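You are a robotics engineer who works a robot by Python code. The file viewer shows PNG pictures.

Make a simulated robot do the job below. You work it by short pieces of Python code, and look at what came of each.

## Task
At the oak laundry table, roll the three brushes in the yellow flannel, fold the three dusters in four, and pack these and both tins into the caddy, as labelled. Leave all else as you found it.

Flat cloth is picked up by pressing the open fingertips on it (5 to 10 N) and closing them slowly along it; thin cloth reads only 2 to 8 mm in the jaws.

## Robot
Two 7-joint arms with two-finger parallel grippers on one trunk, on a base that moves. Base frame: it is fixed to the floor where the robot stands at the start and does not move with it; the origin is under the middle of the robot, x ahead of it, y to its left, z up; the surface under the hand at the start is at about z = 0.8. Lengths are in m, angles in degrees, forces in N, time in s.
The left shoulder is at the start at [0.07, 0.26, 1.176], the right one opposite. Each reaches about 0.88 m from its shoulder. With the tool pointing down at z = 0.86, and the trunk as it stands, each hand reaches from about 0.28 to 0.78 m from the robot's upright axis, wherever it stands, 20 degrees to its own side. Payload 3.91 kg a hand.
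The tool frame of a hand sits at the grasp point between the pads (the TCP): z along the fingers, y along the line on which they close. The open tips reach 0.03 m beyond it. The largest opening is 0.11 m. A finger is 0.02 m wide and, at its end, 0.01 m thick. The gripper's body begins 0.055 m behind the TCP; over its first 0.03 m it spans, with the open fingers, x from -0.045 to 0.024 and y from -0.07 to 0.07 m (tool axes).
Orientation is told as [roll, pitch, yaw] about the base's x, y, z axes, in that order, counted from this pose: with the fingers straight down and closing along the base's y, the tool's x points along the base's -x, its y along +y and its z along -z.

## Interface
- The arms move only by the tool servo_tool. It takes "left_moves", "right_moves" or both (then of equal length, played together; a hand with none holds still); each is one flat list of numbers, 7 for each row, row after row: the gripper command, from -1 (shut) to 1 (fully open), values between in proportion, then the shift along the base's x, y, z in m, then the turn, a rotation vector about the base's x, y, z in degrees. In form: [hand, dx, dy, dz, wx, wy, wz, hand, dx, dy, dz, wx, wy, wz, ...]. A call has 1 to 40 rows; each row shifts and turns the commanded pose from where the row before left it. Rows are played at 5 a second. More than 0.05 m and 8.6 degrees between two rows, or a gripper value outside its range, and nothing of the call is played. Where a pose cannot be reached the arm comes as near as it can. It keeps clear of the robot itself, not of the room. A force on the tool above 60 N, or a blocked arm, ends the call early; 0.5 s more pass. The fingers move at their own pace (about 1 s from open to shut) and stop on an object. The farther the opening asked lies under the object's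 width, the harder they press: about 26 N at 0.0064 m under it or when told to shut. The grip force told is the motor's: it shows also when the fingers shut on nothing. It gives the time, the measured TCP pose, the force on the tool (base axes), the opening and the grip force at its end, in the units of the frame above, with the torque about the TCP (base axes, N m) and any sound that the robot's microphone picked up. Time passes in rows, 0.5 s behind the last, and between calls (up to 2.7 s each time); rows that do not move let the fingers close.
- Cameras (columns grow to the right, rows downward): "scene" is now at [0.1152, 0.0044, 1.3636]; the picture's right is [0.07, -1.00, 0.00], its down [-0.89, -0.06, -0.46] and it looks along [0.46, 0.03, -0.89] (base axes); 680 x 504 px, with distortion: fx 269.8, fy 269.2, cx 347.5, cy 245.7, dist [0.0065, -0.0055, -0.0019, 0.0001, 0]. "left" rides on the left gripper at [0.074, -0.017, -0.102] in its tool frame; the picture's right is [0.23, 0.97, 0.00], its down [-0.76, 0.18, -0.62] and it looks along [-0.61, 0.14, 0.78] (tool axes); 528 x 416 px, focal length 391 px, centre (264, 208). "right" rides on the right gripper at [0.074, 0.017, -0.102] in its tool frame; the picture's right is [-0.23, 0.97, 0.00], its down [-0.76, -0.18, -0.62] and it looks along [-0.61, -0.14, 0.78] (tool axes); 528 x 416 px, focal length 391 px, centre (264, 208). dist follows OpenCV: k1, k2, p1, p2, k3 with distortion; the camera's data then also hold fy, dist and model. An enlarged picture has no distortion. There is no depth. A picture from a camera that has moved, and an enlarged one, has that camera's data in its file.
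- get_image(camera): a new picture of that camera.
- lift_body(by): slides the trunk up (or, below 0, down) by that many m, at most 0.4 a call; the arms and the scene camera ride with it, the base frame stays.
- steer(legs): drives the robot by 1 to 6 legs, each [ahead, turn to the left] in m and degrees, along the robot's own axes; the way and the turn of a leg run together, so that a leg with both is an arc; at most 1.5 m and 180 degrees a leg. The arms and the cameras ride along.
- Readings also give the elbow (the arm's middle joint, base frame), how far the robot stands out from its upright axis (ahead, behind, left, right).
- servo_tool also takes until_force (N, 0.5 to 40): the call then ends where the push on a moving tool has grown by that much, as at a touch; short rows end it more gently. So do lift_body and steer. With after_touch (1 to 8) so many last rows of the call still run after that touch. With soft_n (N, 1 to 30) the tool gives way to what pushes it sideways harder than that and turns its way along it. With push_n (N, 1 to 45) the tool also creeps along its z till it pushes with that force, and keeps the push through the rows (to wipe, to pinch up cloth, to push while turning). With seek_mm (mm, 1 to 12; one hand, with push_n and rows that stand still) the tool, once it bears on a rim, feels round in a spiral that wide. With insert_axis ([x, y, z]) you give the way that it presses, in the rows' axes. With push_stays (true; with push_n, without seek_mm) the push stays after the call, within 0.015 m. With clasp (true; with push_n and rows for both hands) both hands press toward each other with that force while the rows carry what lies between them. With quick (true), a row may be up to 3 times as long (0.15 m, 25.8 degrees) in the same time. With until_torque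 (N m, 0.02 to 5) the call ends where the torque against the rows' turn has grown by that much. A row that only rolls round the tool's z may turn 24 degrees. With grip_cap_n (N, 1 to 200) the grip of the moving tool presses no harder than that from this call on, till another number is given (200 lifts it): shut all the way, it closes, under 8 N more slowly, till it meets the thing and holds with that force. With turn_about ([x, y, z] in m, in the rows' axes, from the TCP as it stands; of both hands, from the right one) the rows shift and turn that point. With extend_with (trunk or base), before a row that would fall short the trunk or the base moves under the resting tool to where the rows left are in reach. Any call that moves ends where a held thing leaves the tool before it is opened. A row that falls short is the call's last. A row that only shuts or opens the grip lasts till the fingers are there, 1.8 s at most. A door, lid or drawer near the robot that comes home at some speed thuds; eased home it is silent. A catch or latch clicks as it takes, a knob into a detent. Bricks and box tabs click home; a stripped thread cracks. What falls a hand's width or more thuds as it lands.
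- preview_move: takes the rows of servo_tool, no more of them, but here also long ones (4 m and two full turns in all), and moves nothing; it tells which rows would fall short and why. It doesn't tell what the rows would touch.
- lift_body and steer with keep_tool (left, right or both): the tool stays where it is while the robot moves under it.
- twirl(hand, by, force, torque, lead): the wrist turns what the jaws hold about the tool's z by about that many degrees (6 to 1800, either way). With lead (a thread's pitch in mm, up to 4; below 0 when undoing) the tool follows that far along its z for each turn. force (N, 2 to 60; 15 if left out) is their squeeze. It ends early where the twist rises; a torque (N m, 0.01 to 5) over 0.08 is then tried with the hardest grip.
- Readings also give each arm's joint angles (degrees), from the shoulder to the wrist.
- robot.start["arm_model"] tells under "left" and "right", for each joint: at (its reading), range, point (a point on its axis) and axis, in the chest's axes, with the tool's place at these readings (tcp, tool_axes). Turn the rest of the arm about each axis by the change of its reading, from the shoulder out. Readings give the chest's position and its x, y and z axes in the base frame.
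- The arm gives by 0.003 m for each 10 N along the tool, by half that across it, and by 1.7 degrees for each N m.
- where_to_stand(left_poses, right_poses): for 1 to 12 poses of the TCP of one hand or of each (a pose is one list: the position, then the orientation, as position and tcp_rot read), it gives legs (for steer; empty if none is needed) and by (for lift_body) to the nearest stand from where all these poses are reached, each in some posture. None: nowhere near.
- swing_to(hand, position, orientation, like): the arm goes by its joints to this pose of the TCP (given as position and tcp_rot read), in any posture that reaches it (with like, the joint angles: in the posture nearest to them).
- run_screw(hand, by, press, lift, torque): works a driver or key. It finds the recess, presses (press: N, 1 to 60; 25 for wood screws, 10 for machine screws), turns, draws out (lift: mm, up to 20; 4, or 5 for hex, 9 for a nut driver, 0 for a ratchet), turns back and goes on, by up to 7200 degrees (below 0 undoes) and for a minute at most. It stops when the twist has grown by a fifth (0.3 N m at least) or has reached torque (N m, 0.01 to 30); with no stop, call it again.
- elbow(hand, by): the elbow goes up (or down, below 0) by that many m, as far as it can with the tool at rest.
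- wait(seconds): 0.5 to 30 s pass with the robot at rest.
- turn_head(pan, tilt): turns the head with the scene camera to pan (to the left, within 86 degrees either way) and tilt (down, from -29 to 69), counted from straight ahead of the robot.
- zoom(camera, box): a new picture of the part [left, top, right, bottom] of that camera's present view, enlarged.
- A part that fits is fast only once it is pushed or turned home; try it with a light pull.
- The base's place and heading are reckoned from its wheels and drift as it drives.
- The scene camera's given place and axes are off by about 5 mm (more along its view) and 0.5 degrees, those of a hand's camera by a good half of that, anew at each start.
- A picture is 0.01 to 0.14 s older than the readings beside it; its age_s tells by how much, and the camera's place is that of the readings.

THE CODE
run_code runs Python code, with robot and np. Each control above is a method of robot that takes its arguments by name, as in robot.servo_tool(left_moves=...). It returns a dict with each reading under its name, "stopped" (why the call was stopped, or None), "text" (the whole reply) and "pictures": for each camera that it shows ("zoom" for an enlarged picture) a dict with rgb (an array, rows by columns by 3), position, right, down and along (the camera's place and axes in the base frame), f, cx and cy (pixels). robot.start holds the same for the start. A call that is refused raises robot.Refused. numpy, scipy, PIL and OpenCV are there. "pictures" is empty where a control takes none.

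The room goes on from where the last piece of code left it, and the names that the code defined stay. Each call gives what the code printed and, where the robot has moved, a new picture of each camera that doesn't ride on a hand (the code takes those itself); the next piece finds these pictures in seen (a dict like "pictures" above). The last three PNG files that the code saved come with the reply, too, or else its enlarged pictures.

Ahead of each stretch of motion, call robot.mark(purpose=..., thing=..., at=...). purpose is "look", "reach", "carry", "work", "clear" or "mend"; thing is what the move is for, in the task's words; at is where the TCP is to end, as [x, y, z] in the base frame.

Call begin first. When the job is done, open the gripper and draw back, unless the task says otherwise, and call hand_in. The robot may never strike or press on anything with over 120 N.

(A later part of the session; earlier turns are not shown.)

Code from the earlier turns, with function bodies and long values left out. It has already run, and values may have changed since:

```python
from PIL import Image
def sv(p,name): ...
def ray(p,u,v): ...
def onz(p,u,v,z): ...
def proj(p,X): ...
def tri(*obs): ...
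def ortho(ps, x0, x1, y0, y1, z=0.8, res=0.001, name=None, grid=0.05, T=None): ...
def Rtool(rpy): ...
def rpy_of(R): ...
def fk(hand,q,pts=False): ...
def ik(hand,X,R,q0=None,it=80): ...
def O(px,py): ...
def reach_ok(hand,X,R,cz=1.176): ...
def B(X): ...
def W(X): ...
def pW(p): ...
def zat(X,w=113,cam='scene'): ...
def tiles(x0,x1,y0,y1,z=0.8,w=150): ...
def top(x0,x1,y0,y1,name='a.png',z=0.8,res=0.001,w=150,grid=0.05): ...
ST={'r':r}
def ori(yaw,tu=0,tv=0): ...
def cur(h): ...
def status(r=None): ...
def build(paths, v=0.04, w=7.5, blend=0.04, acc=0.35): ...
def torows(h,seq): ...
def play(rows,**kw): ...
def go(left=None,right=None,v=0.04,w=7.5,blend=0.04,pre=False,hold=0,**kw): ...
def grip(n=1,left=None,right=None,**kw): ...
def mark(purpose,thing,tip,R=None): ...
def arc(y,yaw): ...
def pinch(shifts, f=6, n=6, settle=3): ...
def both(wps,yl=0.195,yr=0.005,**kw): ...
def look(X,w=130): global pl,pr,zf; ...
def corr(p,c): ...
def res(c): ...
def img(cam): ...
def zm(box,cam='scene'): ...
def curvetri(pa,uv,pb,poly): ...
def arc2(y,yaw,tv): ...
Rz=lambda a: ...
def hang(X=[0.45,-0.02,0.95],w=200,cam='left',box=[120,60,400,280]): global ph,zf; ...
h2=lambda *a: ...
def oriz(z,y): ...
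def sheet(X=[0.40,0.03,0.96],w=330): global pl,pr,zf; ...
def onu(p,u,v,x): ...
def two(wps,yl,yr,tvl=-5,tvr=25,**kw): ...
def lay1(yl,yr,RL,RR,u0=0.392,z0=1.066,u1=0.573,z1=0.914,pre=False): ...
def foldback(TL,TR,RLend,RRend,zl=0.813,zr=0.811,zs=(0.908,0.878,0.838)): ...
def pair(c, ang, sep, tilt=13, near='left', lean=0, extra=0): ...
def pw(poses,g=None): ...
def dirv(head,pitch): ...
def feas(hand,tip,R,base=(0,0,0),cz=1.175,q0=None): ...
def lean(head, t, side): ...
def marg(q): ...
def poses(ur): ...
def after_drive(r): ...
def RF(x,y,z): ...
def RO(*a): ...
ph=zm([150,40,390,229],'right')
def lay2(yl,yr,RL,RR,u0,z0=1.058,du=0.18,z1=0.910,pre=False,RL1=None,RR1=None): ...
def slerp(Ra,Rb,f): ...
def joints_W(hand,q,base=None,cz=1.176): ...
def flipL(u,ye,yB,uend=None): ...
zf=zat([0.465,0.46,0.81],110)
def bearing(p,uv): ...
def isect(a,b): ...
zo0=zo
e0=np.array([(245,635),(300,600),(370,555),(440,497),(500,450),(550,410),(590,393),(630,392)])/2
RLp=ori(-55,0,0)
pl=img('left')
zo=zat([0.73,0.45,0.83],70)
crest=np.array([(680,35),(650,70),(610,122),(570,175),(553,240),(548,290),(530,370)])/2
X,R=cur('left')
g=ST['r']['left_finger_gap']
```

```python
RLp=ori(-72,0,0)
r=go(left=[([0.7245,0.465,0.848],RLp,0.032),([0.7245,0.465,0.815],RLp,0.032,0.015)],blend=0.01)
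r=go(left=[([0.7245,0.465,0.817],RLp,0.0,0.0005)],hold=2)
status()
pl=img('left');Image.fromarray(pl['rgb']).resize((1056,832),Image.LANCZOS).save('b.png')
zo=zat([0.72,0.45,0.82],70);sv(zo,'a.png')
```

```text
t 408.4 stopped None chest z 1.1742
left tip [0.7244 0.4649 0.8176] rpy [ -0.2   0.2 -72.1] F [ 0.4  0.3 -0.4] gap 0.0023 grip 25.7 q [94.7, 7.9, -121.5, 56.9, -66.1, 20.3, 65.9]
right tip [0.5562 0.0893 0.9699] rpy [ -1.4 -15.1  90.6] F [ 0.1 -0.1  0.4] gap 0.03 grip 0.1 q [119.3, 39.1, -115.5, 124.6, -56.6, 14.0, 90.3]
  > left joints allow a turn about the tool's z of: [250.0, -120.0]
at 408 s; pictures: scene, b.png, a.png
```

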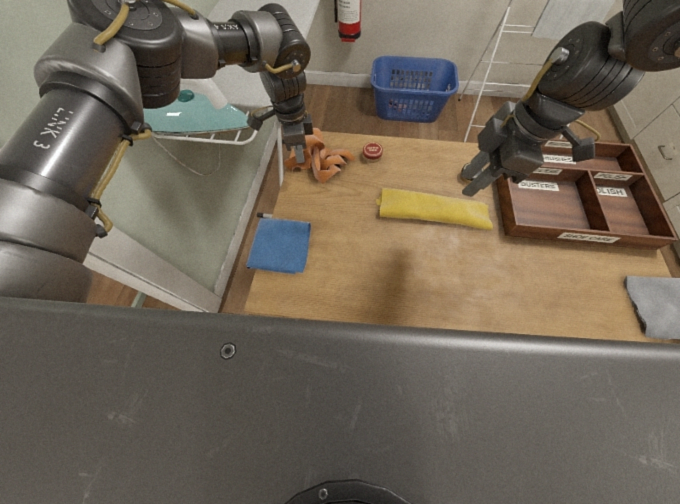

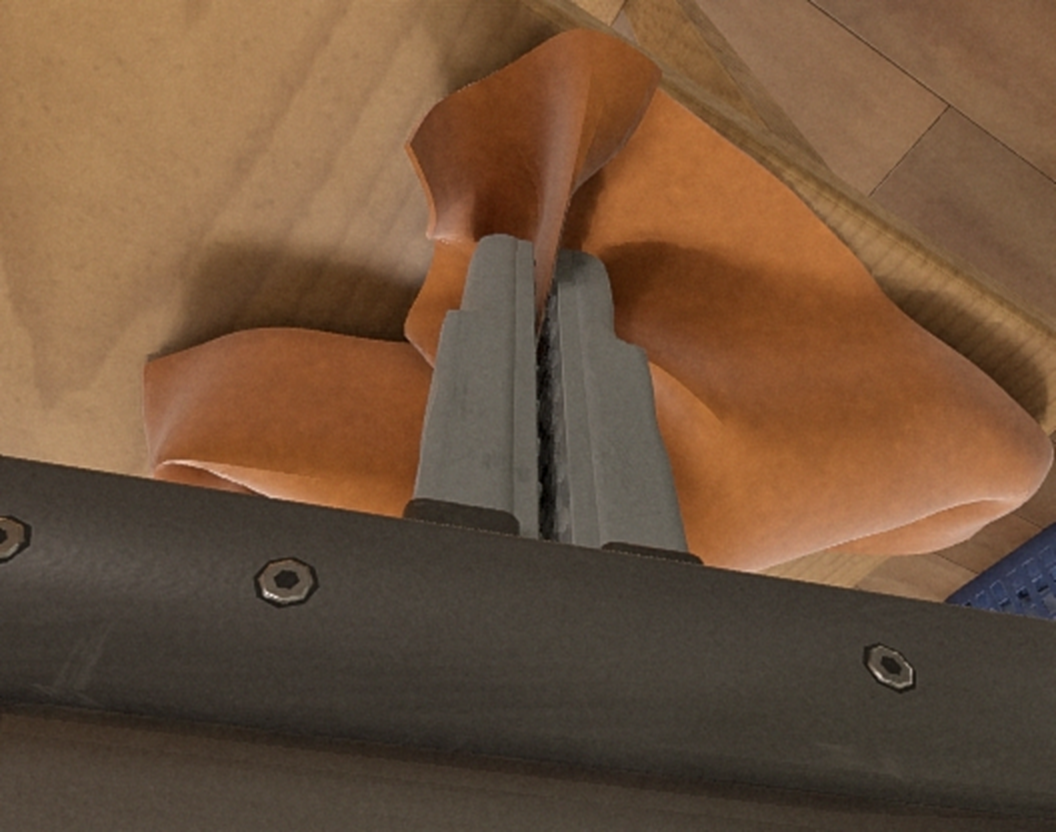

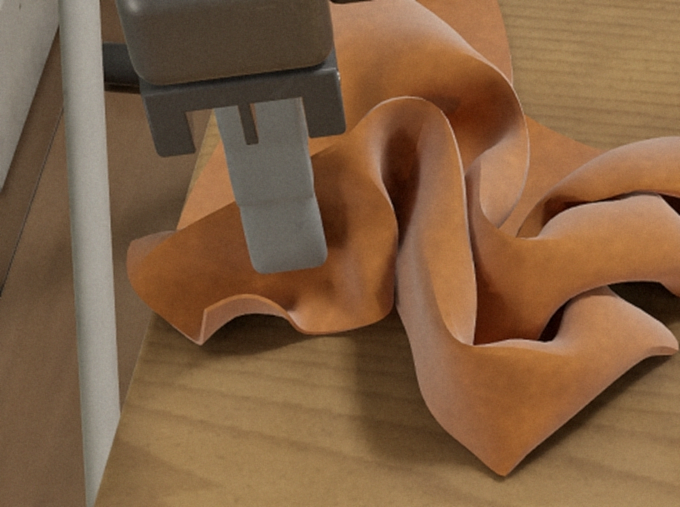

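```python
Xr,Rr0=cur('right')
L=[([0.724,0.455,0.97],ori(-105,4,0),0),([0.69,0.42,1.13],ori(-170,5,-8),0),(RF(0.46,0.05,1.16),RO(-270,0,-40),0)]
Rr=[(Xr+[0,0,0.02],RO(88,0,25),0.03),(RF(0.46,-0.155,1.04),RO(90,0,45),0.035),(RF(0.46,-0.14,1.10),RO(90,0,72),0.04)]
go(left=L,right=Rr,v=0.035,w=8.2,pre=True)
```

```text
26 rows: every row is in reach
at 408 s; pictures: scene
```

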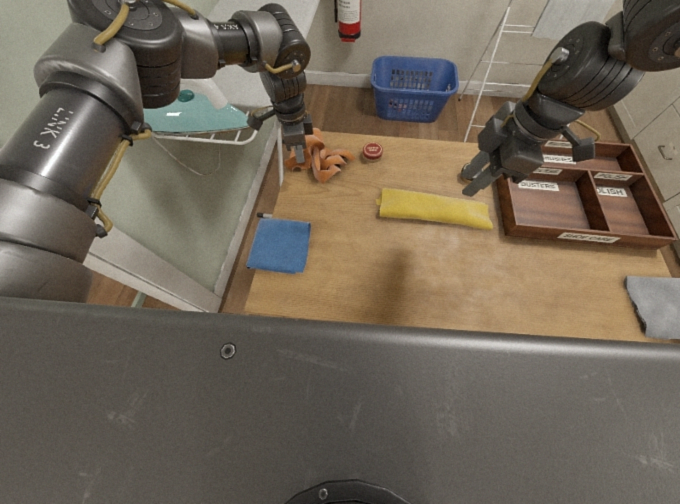

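```python
mark('carry','orange duster',L[-1][0],L[-1][1])
r=go(left=L,right=Rr,v=0.035,w=8.2,hold=2)
status()
```

```text
t 414.1 stopped None chest z 1.1766
left tip [0.5438 0.3287 1.1603] rpy [ 0.3 40.1 94.4] F [-1.   1.  -3.2] gap 0.0025 grip 26.0 q [135.1, 34.2, -115.4, 115.4, -27.7, 33.0, -74.9]
right tip [0.5574 0.139  1.1   ] rpy [  0.6 -72.   93.3] F [ 0.2 -0.2  0.1] gap 0.039 grip 0.1 q [101.4, 63.5, -102.1, 120.7, -15.0, 32.5, 82.5]
  > left joints allow a turn about the tool's z of: [100.0, -250.0]
  > right joints allow a turn about the tool's z of: [90.0, -250.0]
at 414 s; pictures: scene
```

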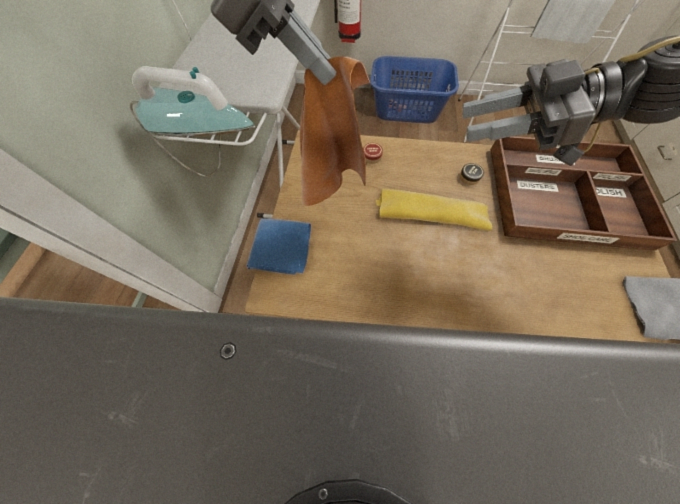

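```python
hang(RF(0.46,0.04,1.06),190,'right',[100,40,420,292])
pl=img('left');Image.fromarray(pl['rgb']).resize((1056,832),Image.LANCZOS).save('c.png')
```

```text
at 417 s; pictures: a.png, b.png, c.png
```

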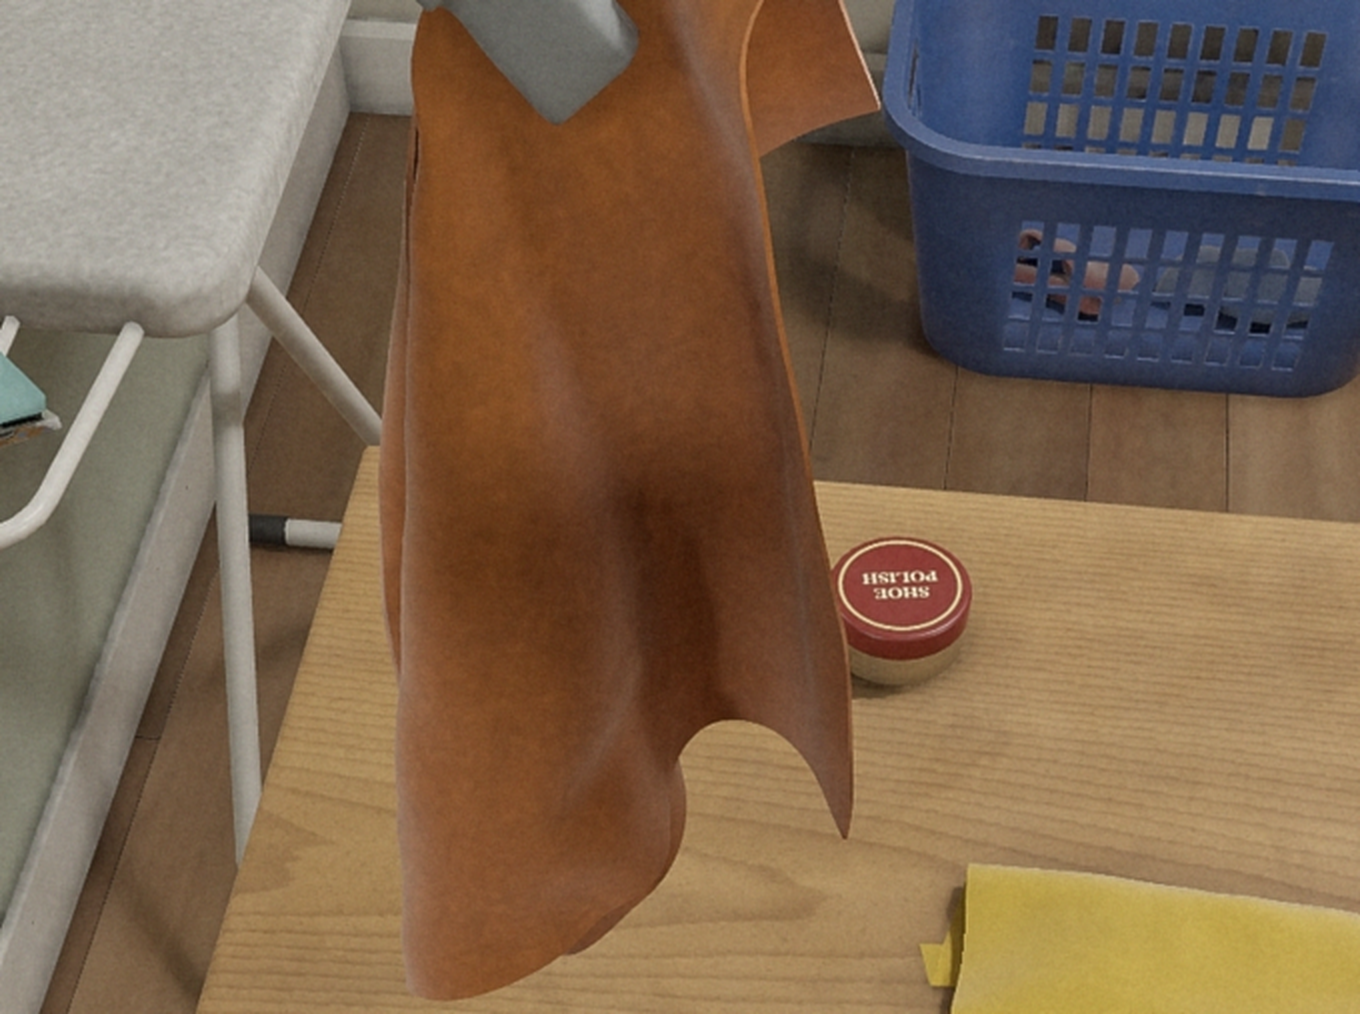

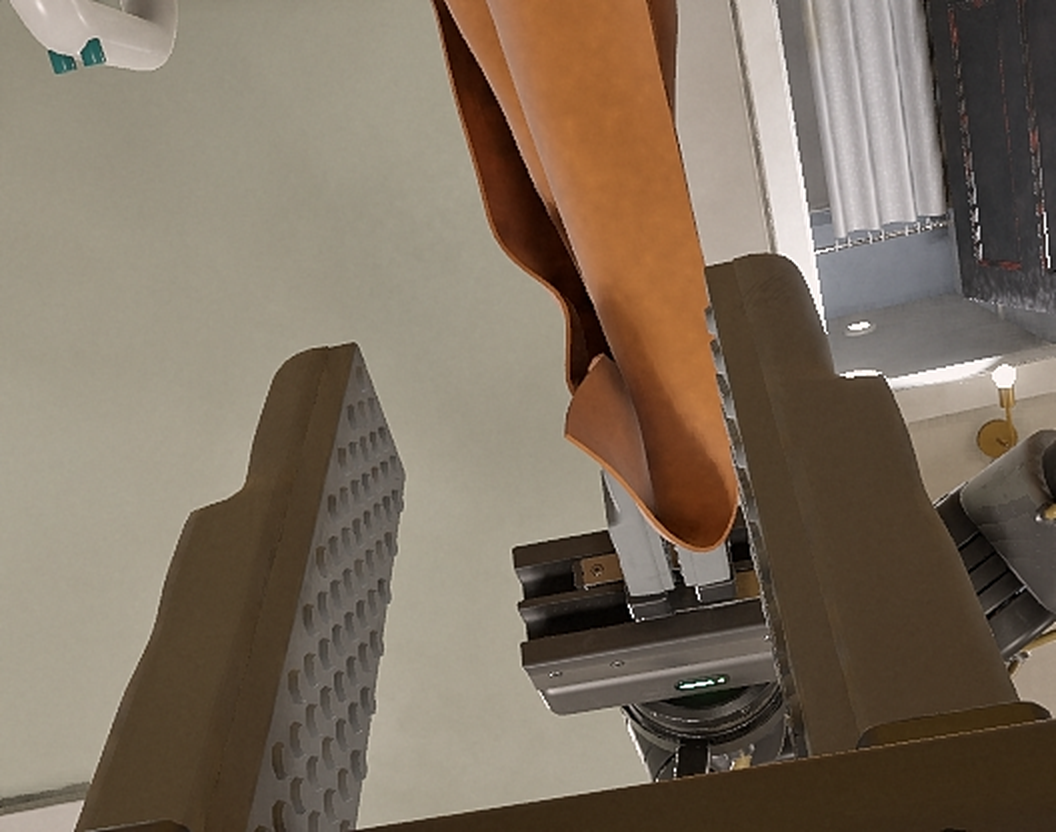

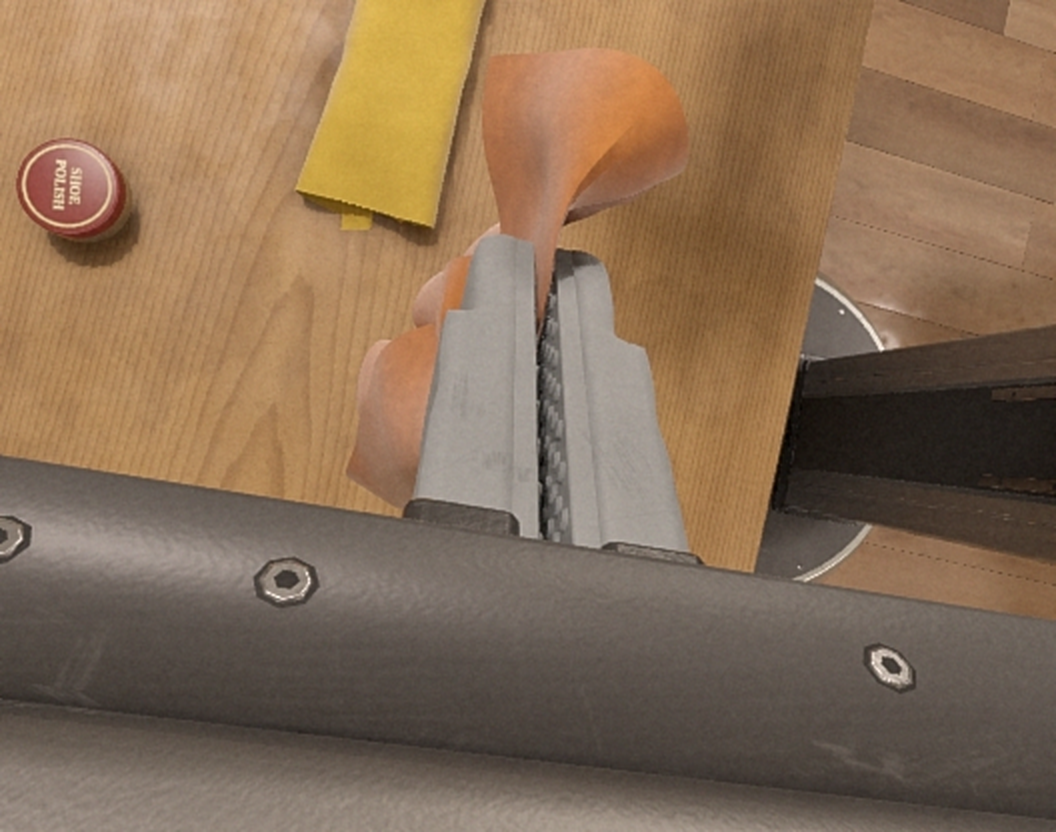

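```python
z2=zat([0.555,0.285,1.15],70);Image.fromarray(z2['rgb']).resize((1360,1014),Image.LANCZOS).save('a.png')
p2=zm([240,130,350,217],'right');Image.fromarray(p2['rgb']).resize((1056,832),Image.LANCZOS).save('b.png')
print(tri((zf,879/2,108/2),(ph,567/2,434/2),(pl,488/2,57/2)))
```

```text
(array([0.5618, 0.2792, 1.1449]), [0.0035, 0.0019, 0.0028])
at 417 s; pictures: a.png, b.png
```

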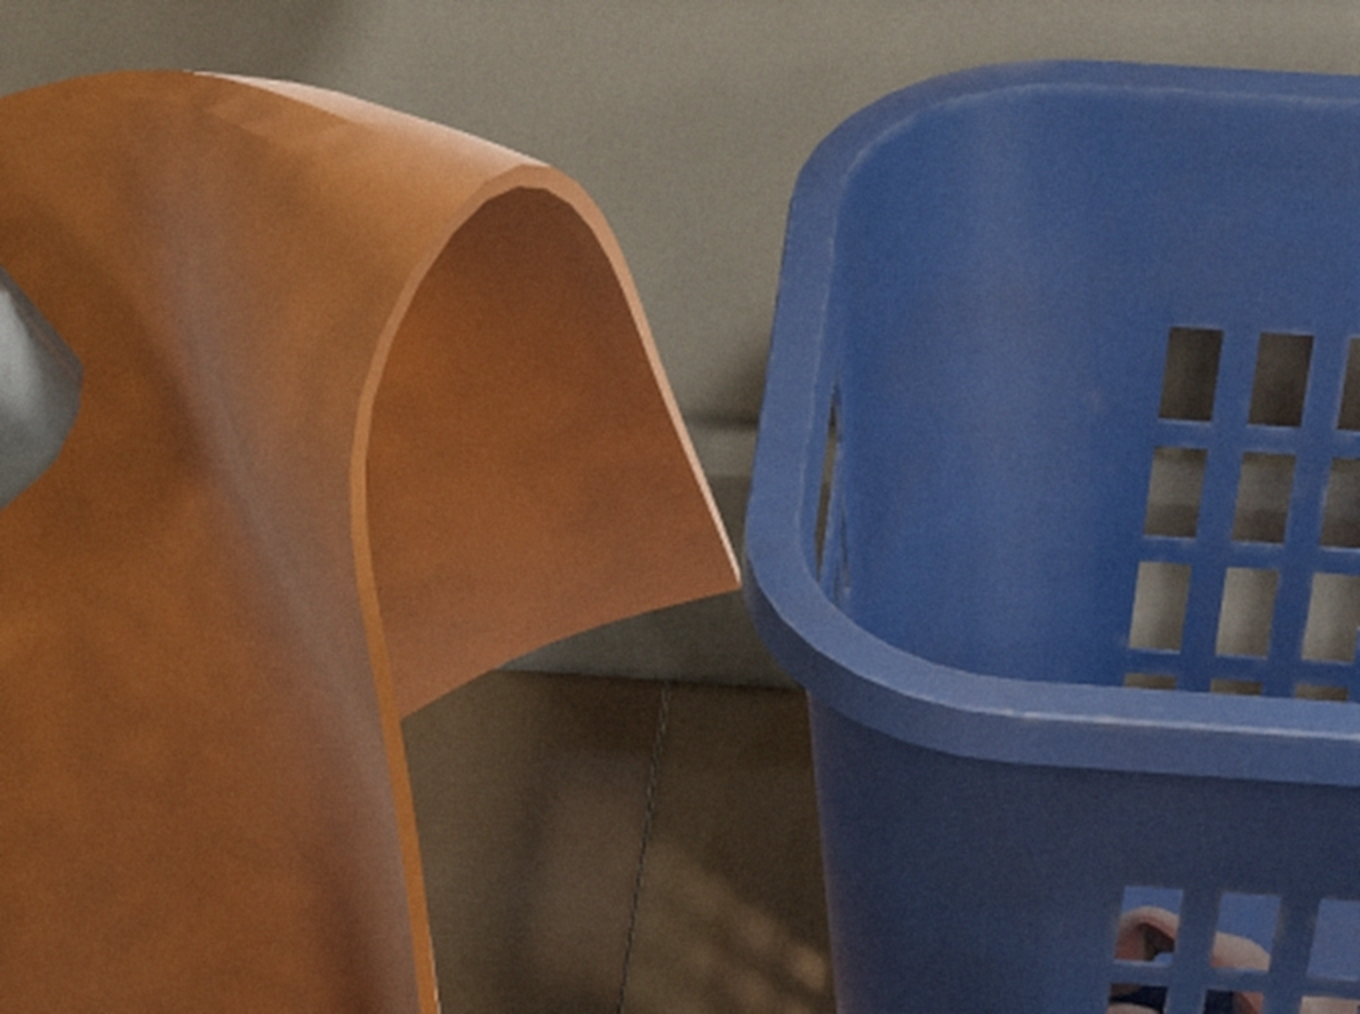

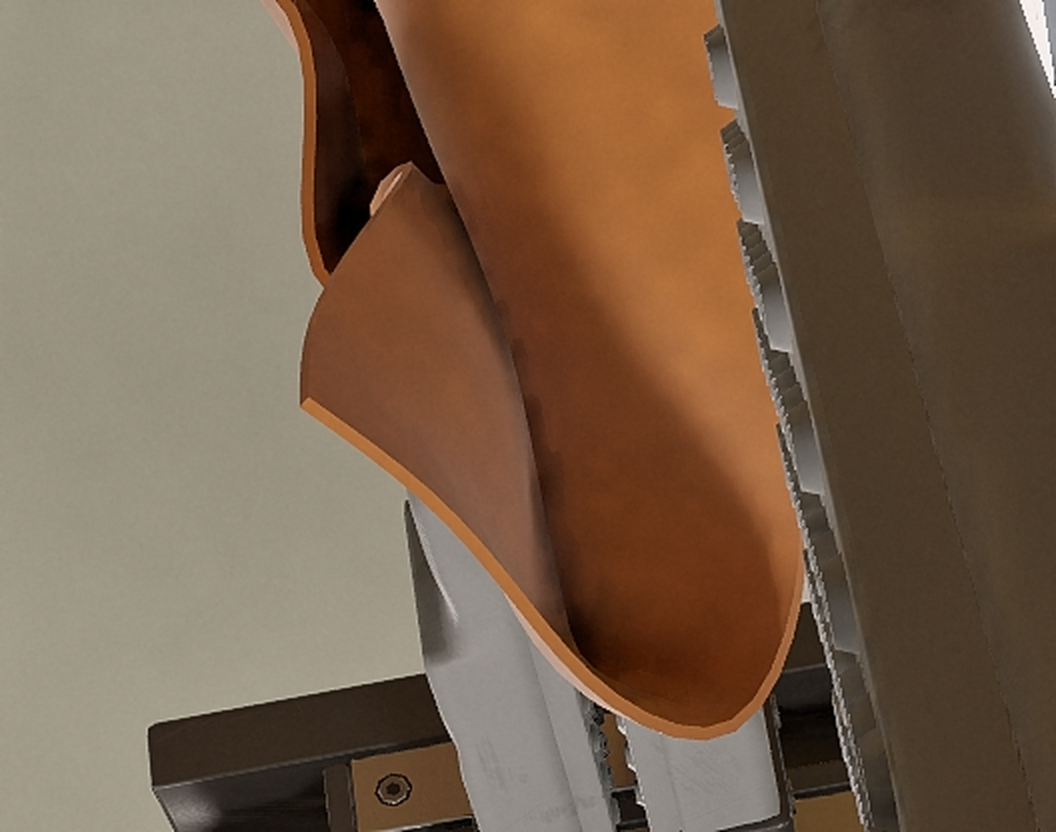

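```python
N_,e=tri((z2,740/2,585/2),(p2,304/2,404/2));print(N_,e)
up=np.array([(304,404),(400,475),(480,555),(560,655),(640,720),(700,738),(760,700),(800,600),(805,550)])/2
ups=[curvetri(z2,np.array(uv)/2,p2,up[:6])[0] for uv in[(700,480),(655,360),(610,245),(560,180)]];print('up',ups)
print('front',[curvetri(z2,np.array(uv)/2,p2,up[6:]) for uv in[(430,260),(375,370),(358,480)]])
low=np.array([(304,404),(303,360),(320,295),(370,215),(410,163)])/2
los=[curvetri(z2,np.array(uv)/2,p2,low)[0] for uv in[(660,603),(580,630),(490,668),(410,715)]];print('low',los)
e1=ups[1]-N_;e2=los[2]-N_;e1/=np.linalg.norm(e1);e2/=np.linalg.norm(e2);print(e1,e2,e1@e2,np.cross(e1,e2),(e1+e2)/np.linalg.norm(e1+e2))
print(tri((p2,304/2,404/2),(pl,488/2,57/2)))
```

```text
[0.5601 0.2801 1.1451] [0.0027, 0.0027]
up [array([0.5616, 0.284 , 1.1483]), array([0.5531, 0.2869, 1.1605]), array([0.5483, 0.2897, 1.1701]), array([0.5466, 0.2929, 1.1747])]
front [(array([0.5254, 0.2985, 1.1811]), np.float64(0.0001)), (array([0.5228, 0.3014, 1.1761]), np.float64(0.0)), (array([0.5214, 0.3015, 1.1732]), np.float64(0.0049))]
low [array([0.559 , 0.2862, 1.1411]), array([0.5571, 0.2915, 1.1399]), array([0.5546, 0.2973, 1.1385]), array([0.5515, 0.3025, 1.1366])]
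[-0.3855  0.3716  0.8446] [-0.2883  0.8943 -0.3421] 0.15450546365896178 [-0.8824 -0.3754 -0.2376] [-0.4435  0.8331  0.3306]
(array([0.5628, 0.2786, 1.1471]), [0.0013, 0.0013])
at 417 s; pictures: none, as the robot has not moved
```

```python
d=dirv(112,-14);RR=oriz(d,[-0.88,-0.38,-0.2])
Tg=np.array([0.561,0.2795,1.146])+0.0205*np.array([-0.44,0.835,0.33]);print(Tg)
go(right=[(Tg-0.055*d,RR,0.024),(Tg,RR,0.021,0.015)],pre=True)
mark('reach','orange duster',Tg,RR)
r=go(right=[(Tg-0.055*d,RR,0.024),(Tg,RR,0.021,0.015)],hold=1)
status()
look(Tg,90)
```

```text
[0.552  0.2966 1.1528]
10 rows: every row is in reach
t 419.6 stopped None chest z 1.1771
left tip [0.5442 0.3285 1.1601] rpy [ 0.3 40.1 94.1] F [-1.   1.1 -3.1] gap 0.0025 grip 26.0 q [135.0, 34.1, -115.4, 115.1, -27.7, 33.3, -75.3]
right tip [0.5518 0.296  1.1534] rpy [-141.6  -72.2 -107.9] F [-1.  -1.1 -0.4] gap 0.023 grip 0.1 q [79.6, 36.3, -92.2, 104.6, 15.5, 41.1, 77.2]
  > right joints allow a turn about the tool's z of: [100.0, -260.0]
at 420 s; pictures: scene, a.png, b.png
```

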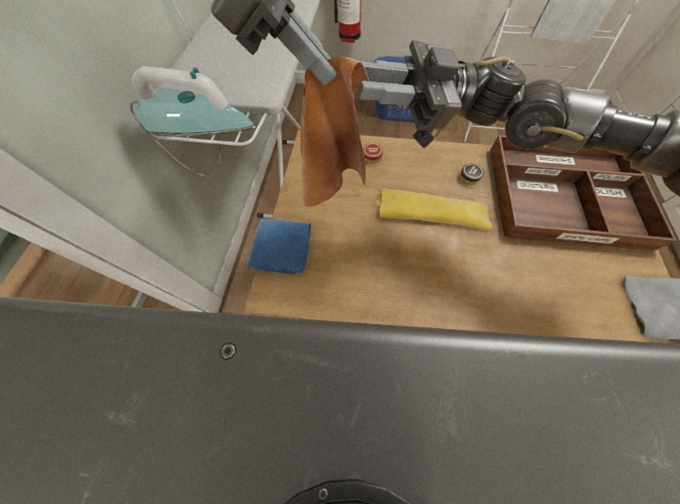

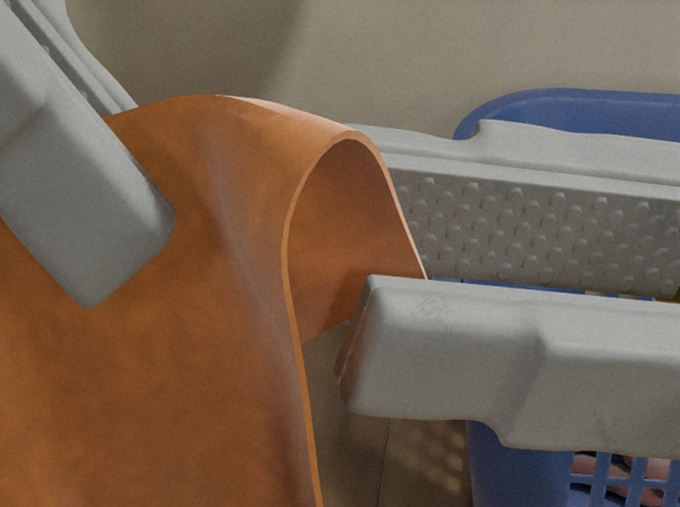

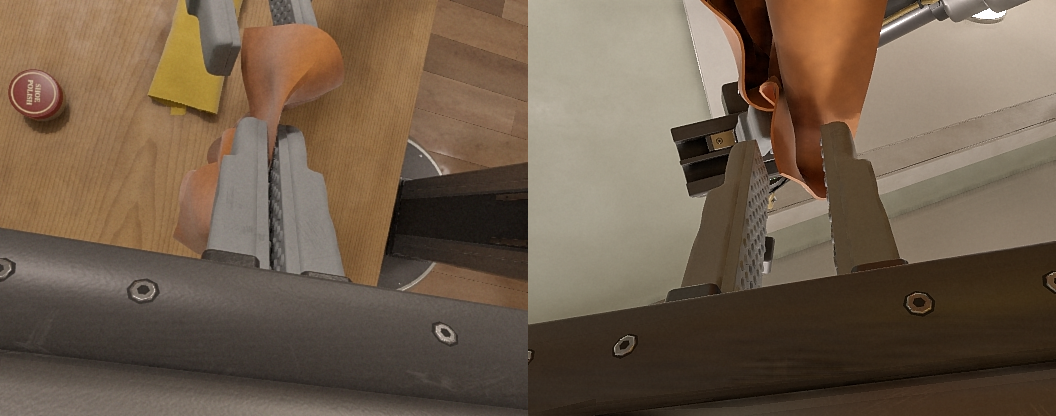

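```python
r=grip(2,right=0)
print(r['right_finger_gap'],r['right_grasp_force'])
Xl,Rl=cur('left');Xr,Rr0=cur('right')
L=[(Xl-0.008*Rl[:,2],Rl,0.03,0.003),(Xl+[0,0.06,0.04],RO(-245,0,-35),0.04),(RF(0.46,0.20,1.12),RO(-180,0,-30),0.045),(RF(0.46,0.18,0.975),RO(-90,0,-55),0.045)]
Rr=[(Xr+[0,-0.004,0.006],slerp(Rr0,RO(90),0.1),0),(Xr+[0,-0.02,0.025],slerp(Rr0,RO(90),0.35),0),(RF(0.46,-0.015,1.20),slerp(Rr0,RO(90),0.8),0),(RF(0.46,-0.02,1.21),RO(90),0)]
if 0.001<r['right_finger_gap']<0.004:
    go(left=L,right=Rr,w=8.2,pre=True)
    mark('work','orange duster',Rr[-1][0],Rr[-1][1])
    r=go(left=L,right=Rr,w=8.2,hold=2)
status()
```

```text
0.0019 25.8
30 rows: every row is in reach
t 427.7 stopped None chest z 1.1761
left tip [0.5347 0.4578 0.9746] rpy [ -0.1 -55.  -86. ] F [-1.   1.5 -3.7] gap 0.0433 grip 0.0 q [104.3, 60.9, -116.6, 118.5, -24.8, 27.0, 68.3]
right tip [0.5482 0.2587 1.2095] rpy [-0.2 -0.4 94.1] F [ 0.  -0.4  0.2] gap 0.0019 grip 26.2 q [150.3, -1.6, -120.5, 88.1, -58.6, 61.0, 90.6]
  > left joints allow a turn about the tool's z of: [240.0, -100.0]
  > right joints allow a turn about the tool's z of: [90.0, -290.0]
at 428 s; pictures: scene
```

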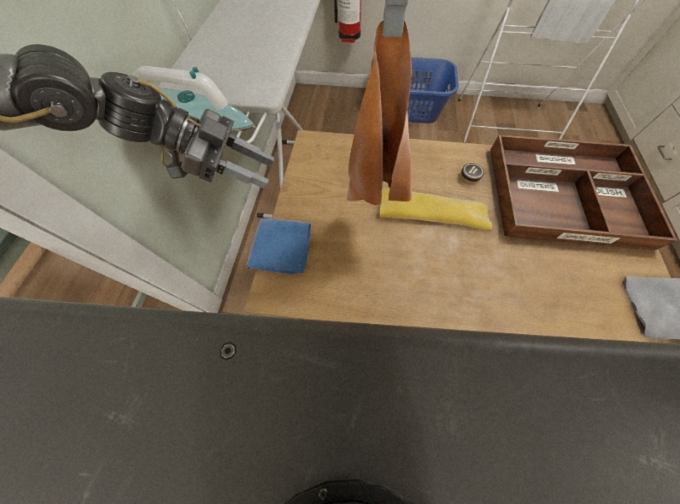

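```python
hang(RF(0.45,-0.02,1.01),170,'left',[100,60,420,312])
pr=img('right');Image.fromarray(pr['rgb']).resize((1056,832),Image.LANCZOS).save('c.png')
```

```text
at 432 s; pictures: a.png, b.png, c.png
```

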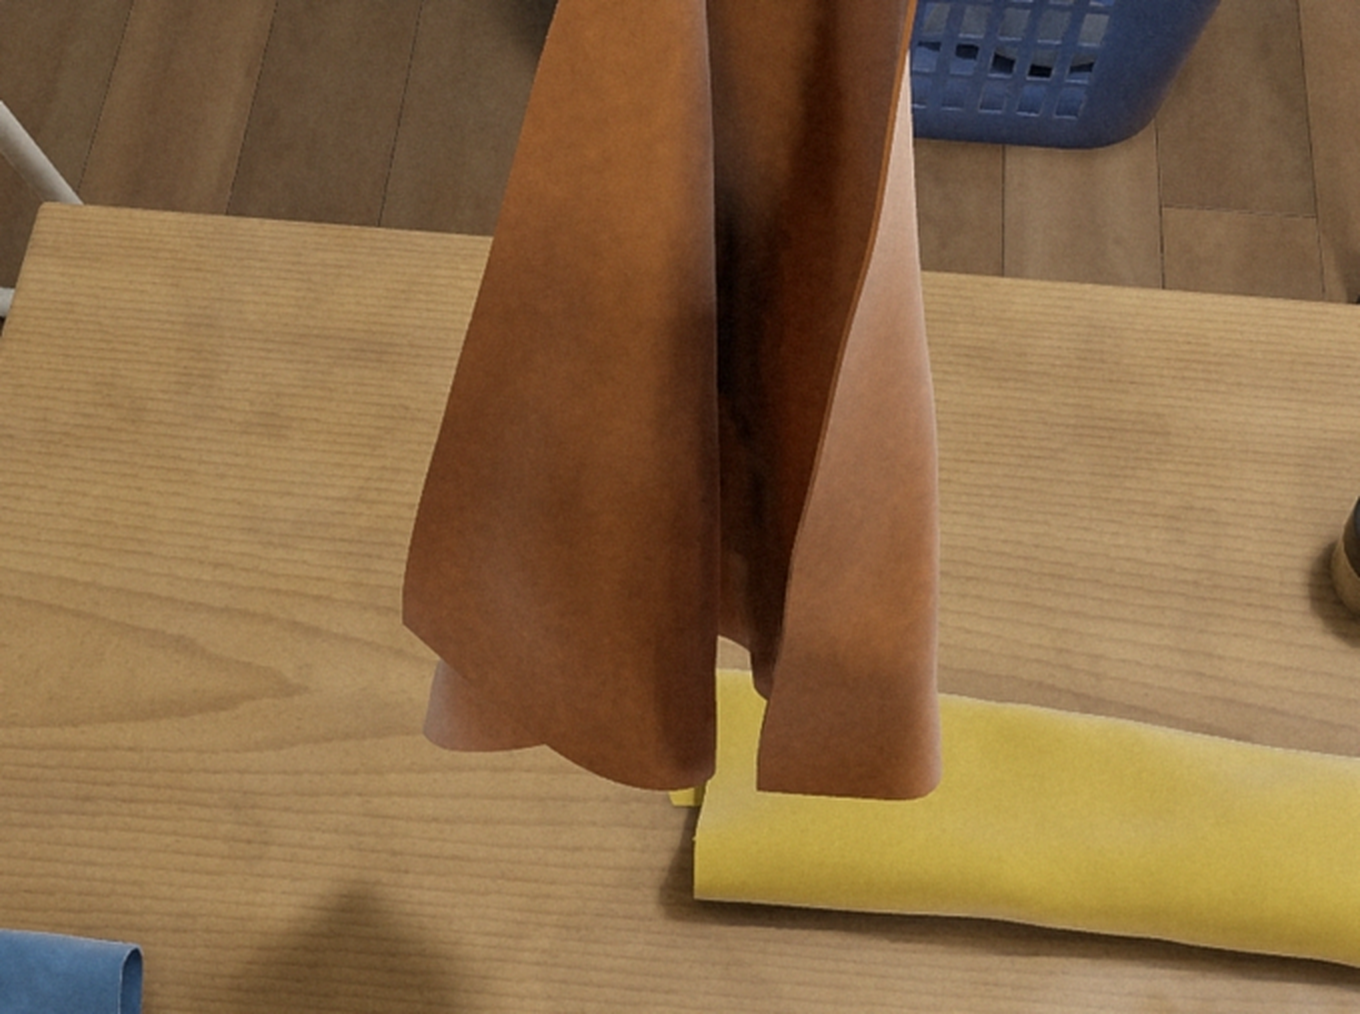

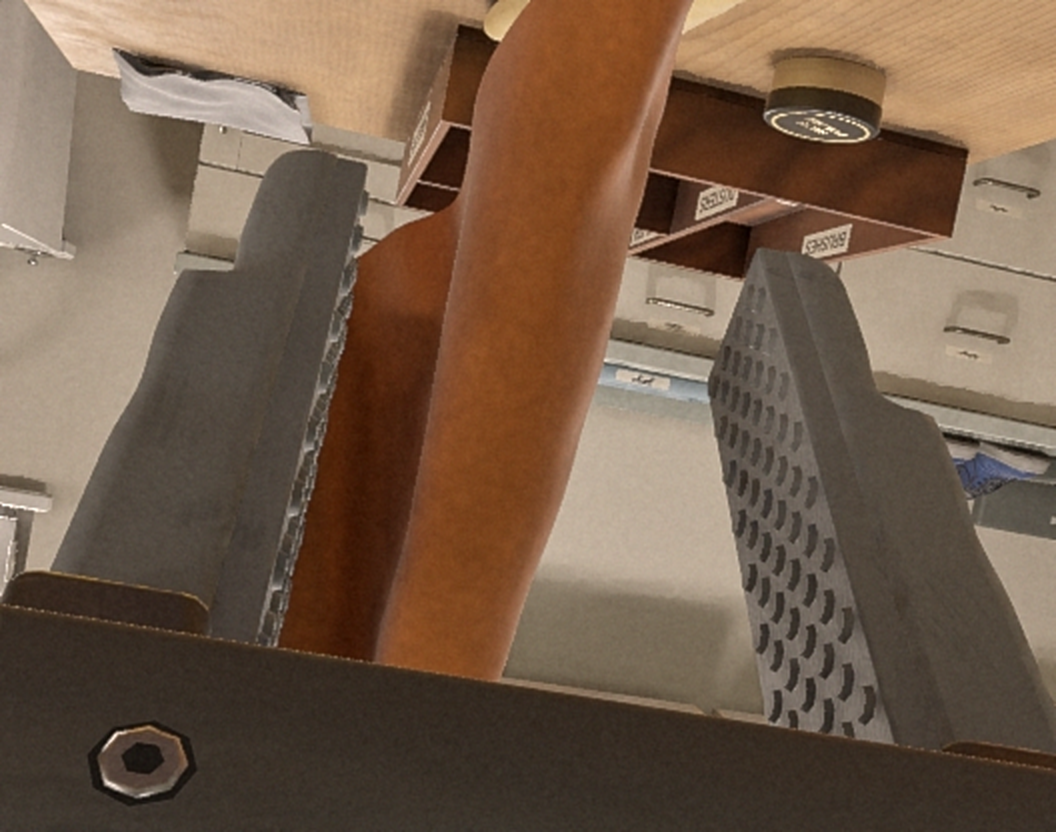

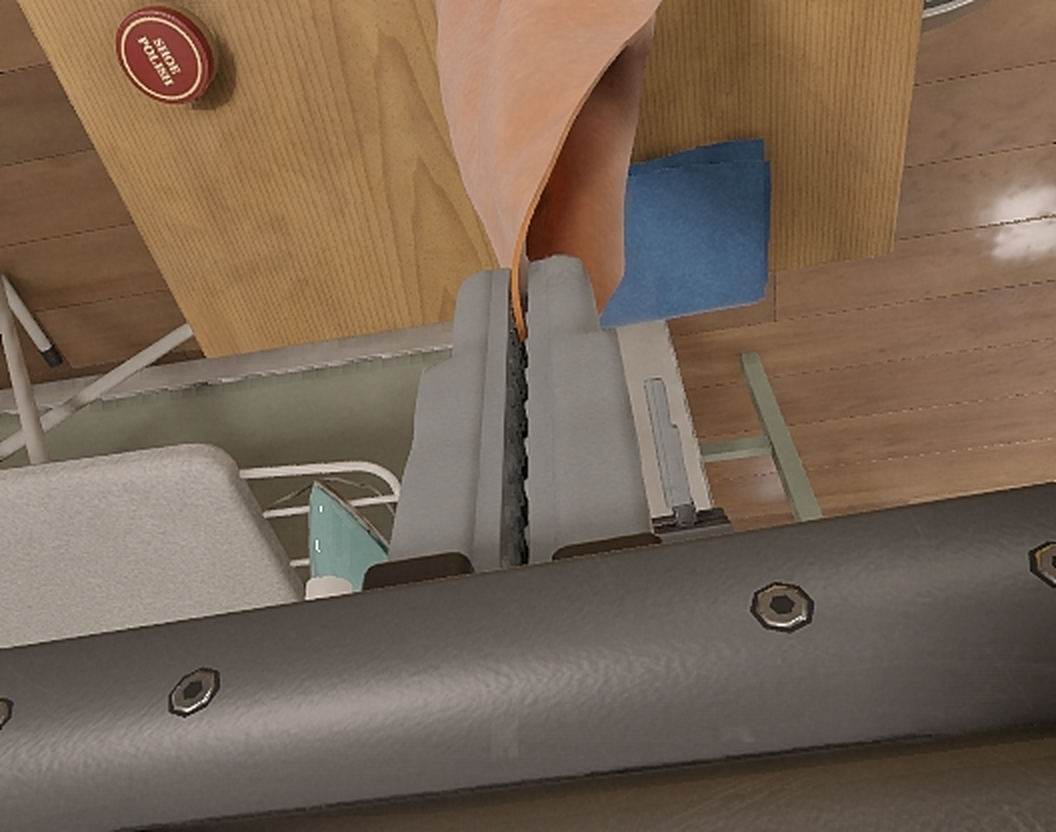

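```python
Xr,_=cur('right')
zf=zat(RF(0.45,-0.02,1.01),170)
z2=zat([0.52,0.30,0.98],80);Image.fromarray(z2['rgb']).resize((1360,1014),Image.LANCZOS).save('a.png')
for z in(0.96,0.97,0.98,0.99):
    X=onz(zf,403/2,622/2,z);print(X,np.linalg.norm(X-Xr).round(3),proj(ph,X)*2,proj(pr,X)*2)
p2=zm([160,90,290,192],'left');Image.fromarray(p2['rgb']).resize((1056,832),Image.LANCZOS).save('b.png')
p3=zm([250,90,360,177],'right');Image.fromarray(p3['rgb']).resize((1056,832),Image.LANCZOS).save('c.png')
```

```text
[0.5408 0.3184 0.96  ] 0.257 [[452.2778 266.9764]] [[562.3034 138.575 ]]
[0.5323 0.3169 0.97  ] 0.247 [[405.8813 304.2033]] [[580.2313 140.2597]]
[0.5238 0.3155 0.98  ] 0.238 [[359.5244 341.3984]] [[599.1008 142.0328]]
[0.5154 0.3141 0.99  ] 0.229 [[313.2069 378.5618]] [[618.9879 143.9016]]
at 435 s; pictures: a.png, b.png, c.png
```

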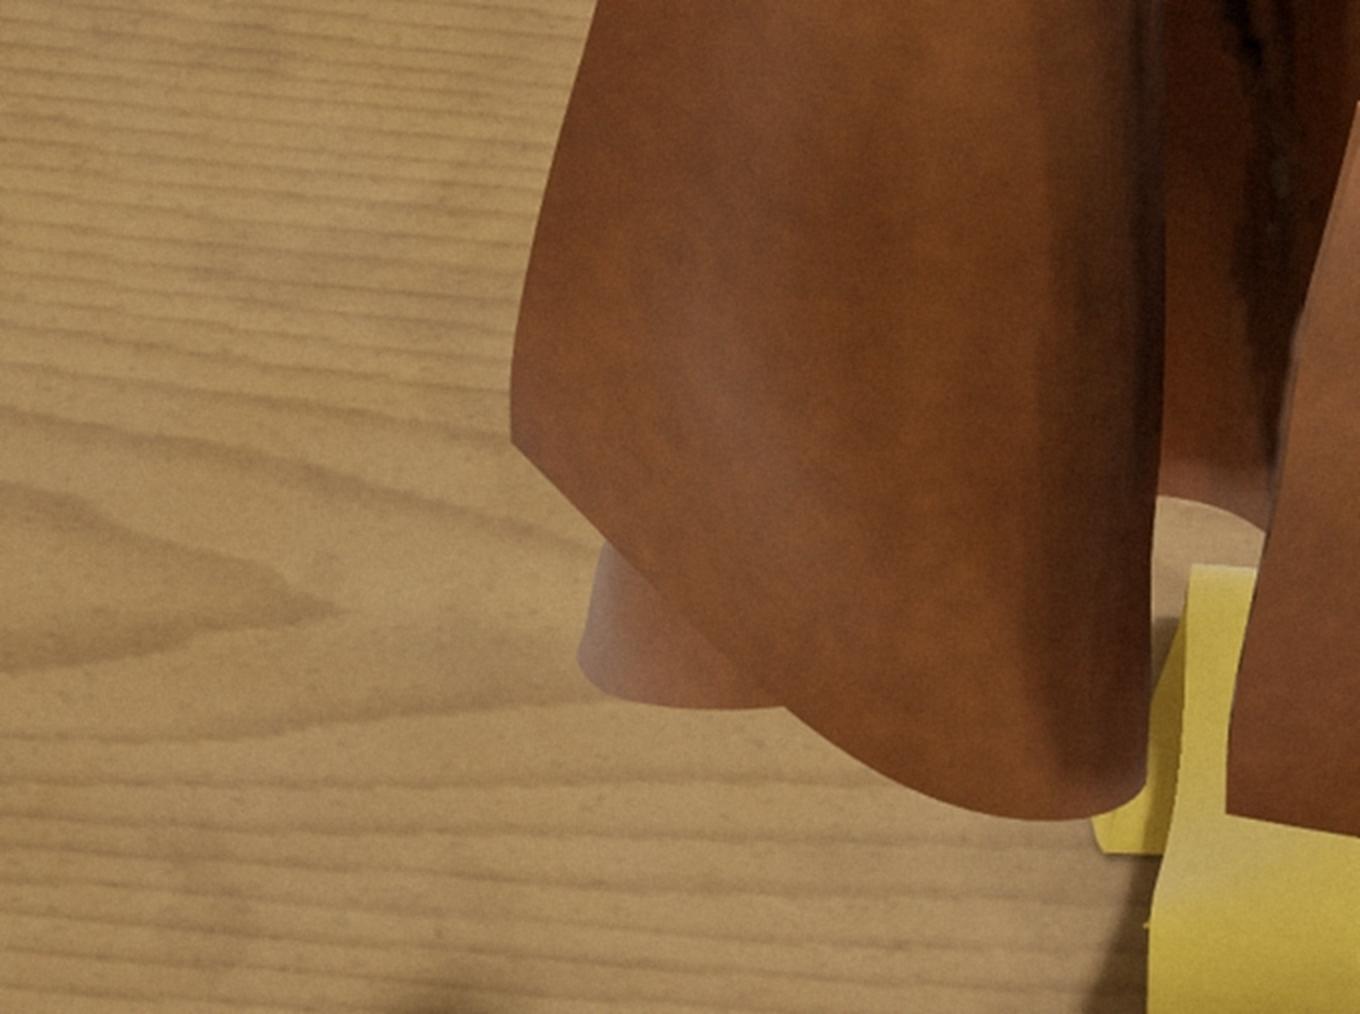

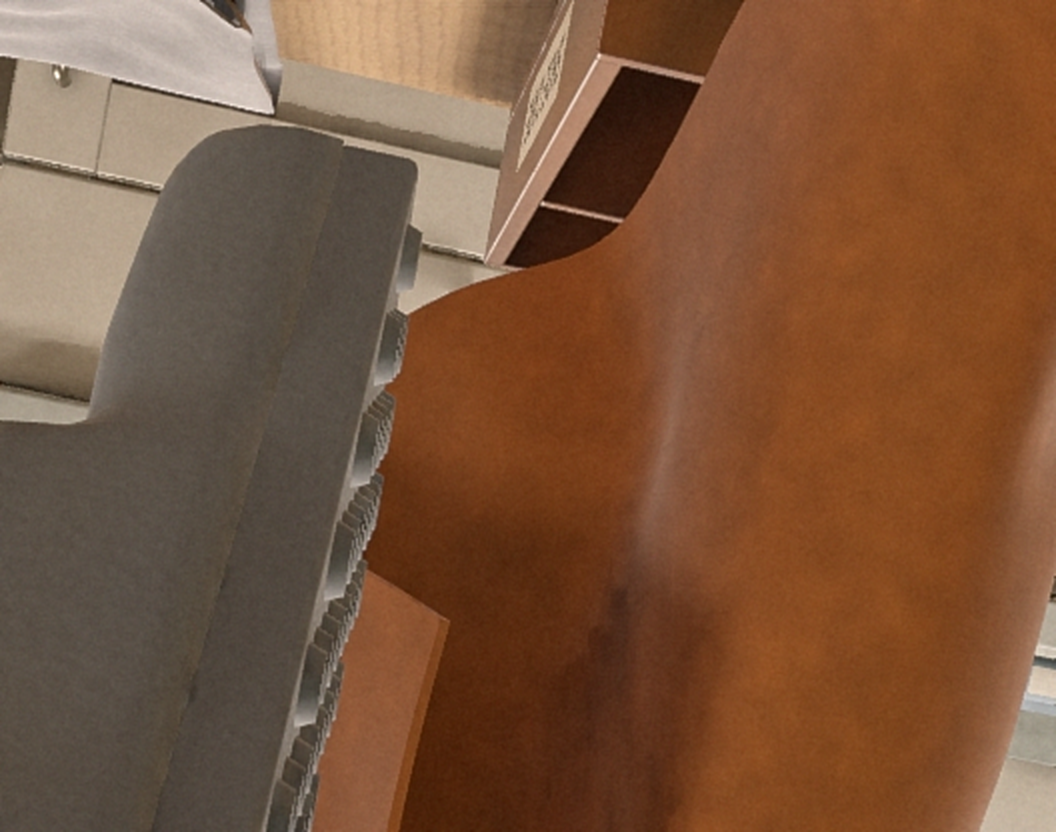

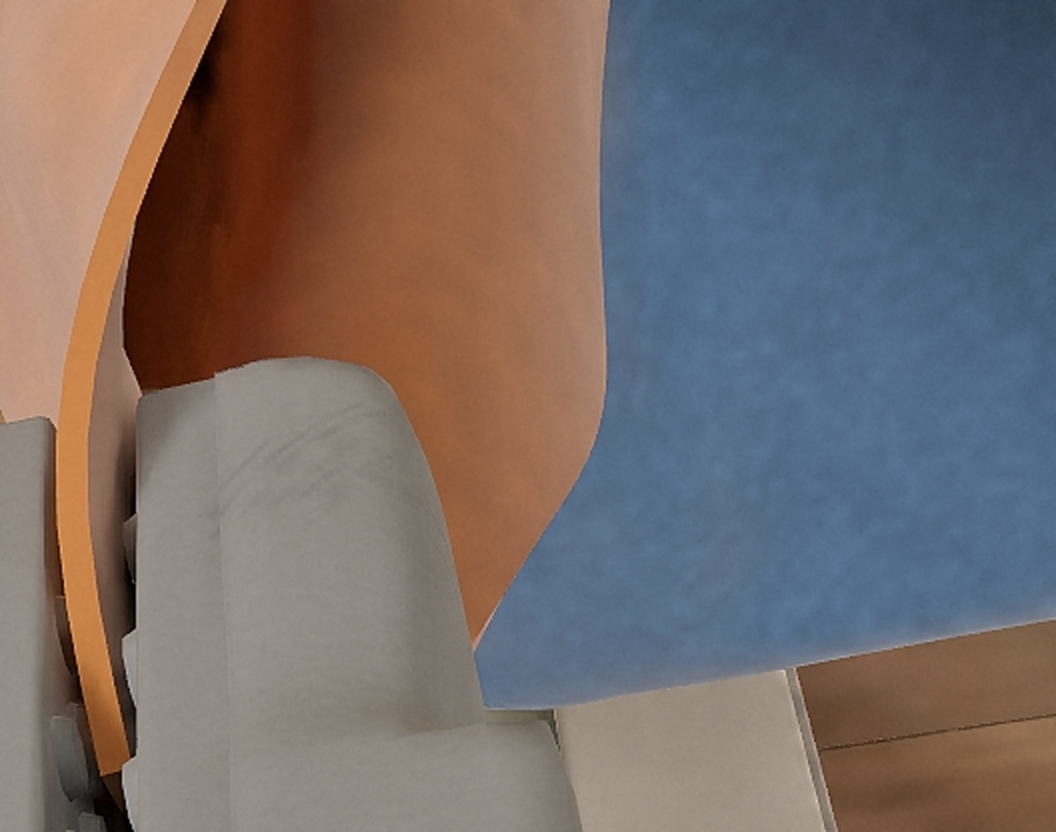

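```python
P_,e=tri((z2,511/2,440/2),(p2,446/2,620/2));print(P_,e,np.linalg.norm(P_-Xr))
print('ver',[curvetri(z2,np.array(uv)/2,p2,np.array([(446,620),(420,730),(397,830)])/2) for uv in[(513,350),(535,240)]])
low=np.array([(470,655),(540,540),(590,460),(606,380),(600,200),(610,0)])/2
print('low',[curvetri(z2,np.array(uv)/2,p3,low) for uv in[(600,530),(700,630),(790,715),(950,808)]])
print('low(left cam)',[onz(p2,365/2,570/2,z) for z in(P_[2]-0.003,P_[2]-0.006)],curvetri(p2,np.array([365,570])/2,z2,np.array([(511,440),(790,715)])/2))
for uv in[(690,300),(620,650)]:
    o,dd=ray(p2,uv[0]/2,uv[1]/2);print('main fold near side',[(o+dd*(y-o[1])/dd[1]).round(3) for y in(0.29,0.31)])
```

```text
[0.5276 0.3185 0.9807] [0.0008, 0.0008] 0.23741309427093152
ver [(array([0.5277, 0.318 , 0.9935]), np.float64(0.0)), (array([0.5299, 0.3158, 1.0029]), np.float64(0.0067))]
low [(array([0.5101, 0.3165, 0.996 ]), np.float64(0.0241)), (array([0.507 , 0.3113, 0.9913]), np.float64(0.0383)), (array([0.504 , 0.3063, 0.9887]), np.float64(0.0511)), (array([0.499 , 0.2961, 0.9923]), np.float64(0.07))]
low(left cam) [array([0.521 , 0.3054, 0.9777]), array([0.5239, 0.2352, 0.9747])] (array([0.5208, 0.3103, 0.9779]), np.float64(0.0))
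main fold near side [array([0.548, 0.29 , 0.945]), array([0.546, 0.31 , 0.948])]
main fold near side [array([0.548, 0.29 , 0.98 ]), array([0.545, 0.31 , 0.981])]
at 435 s; pictures: none, as the robot has not moved
```

```python
d=dirv(-102,-3);RL=oriz(d,[0.98,-0.2,0])
Tg=np.array([0.5205,0.300,0.9868])
go(left=[(Tg-0.055*d,RL,0.028),(Tg,RL,0.027,0.015)],pre=True)
mark('reach','orange duster',Tg,RL)
r=go(left=[(Tg-0.055*d,RL,0.028),(Tg,RL,0.027,0.015)],hold=1)
status()
look(Tg,90)
```

```text
11 rows: every row is in reach
t 437.7 stopped None chest z 1.1751
left tip [0.5205 0.2996 0.987 ] rpy [-178.9  -87.    76.9] F [ 0.5  2.  -4.5] gap 0.0264 grip 0.1 q [74.6, 41.9, -106.0, 105.5, 9.8, 42.9, 68.3]
right tip [0.5483 0.2584 1.2094] rpy [-0.2 -0.4 94.1] F [0.1 0.  0.3] gap 0.0019 grip 25.9 q [150.4, -1.7, -120.6, 87.9, -58.6, 61.2, 90.5]
  > left joints allow a turn about the tool's z of: [250.0, -110.0]
at 438 s; pictures: scene, a.png, b.png
```

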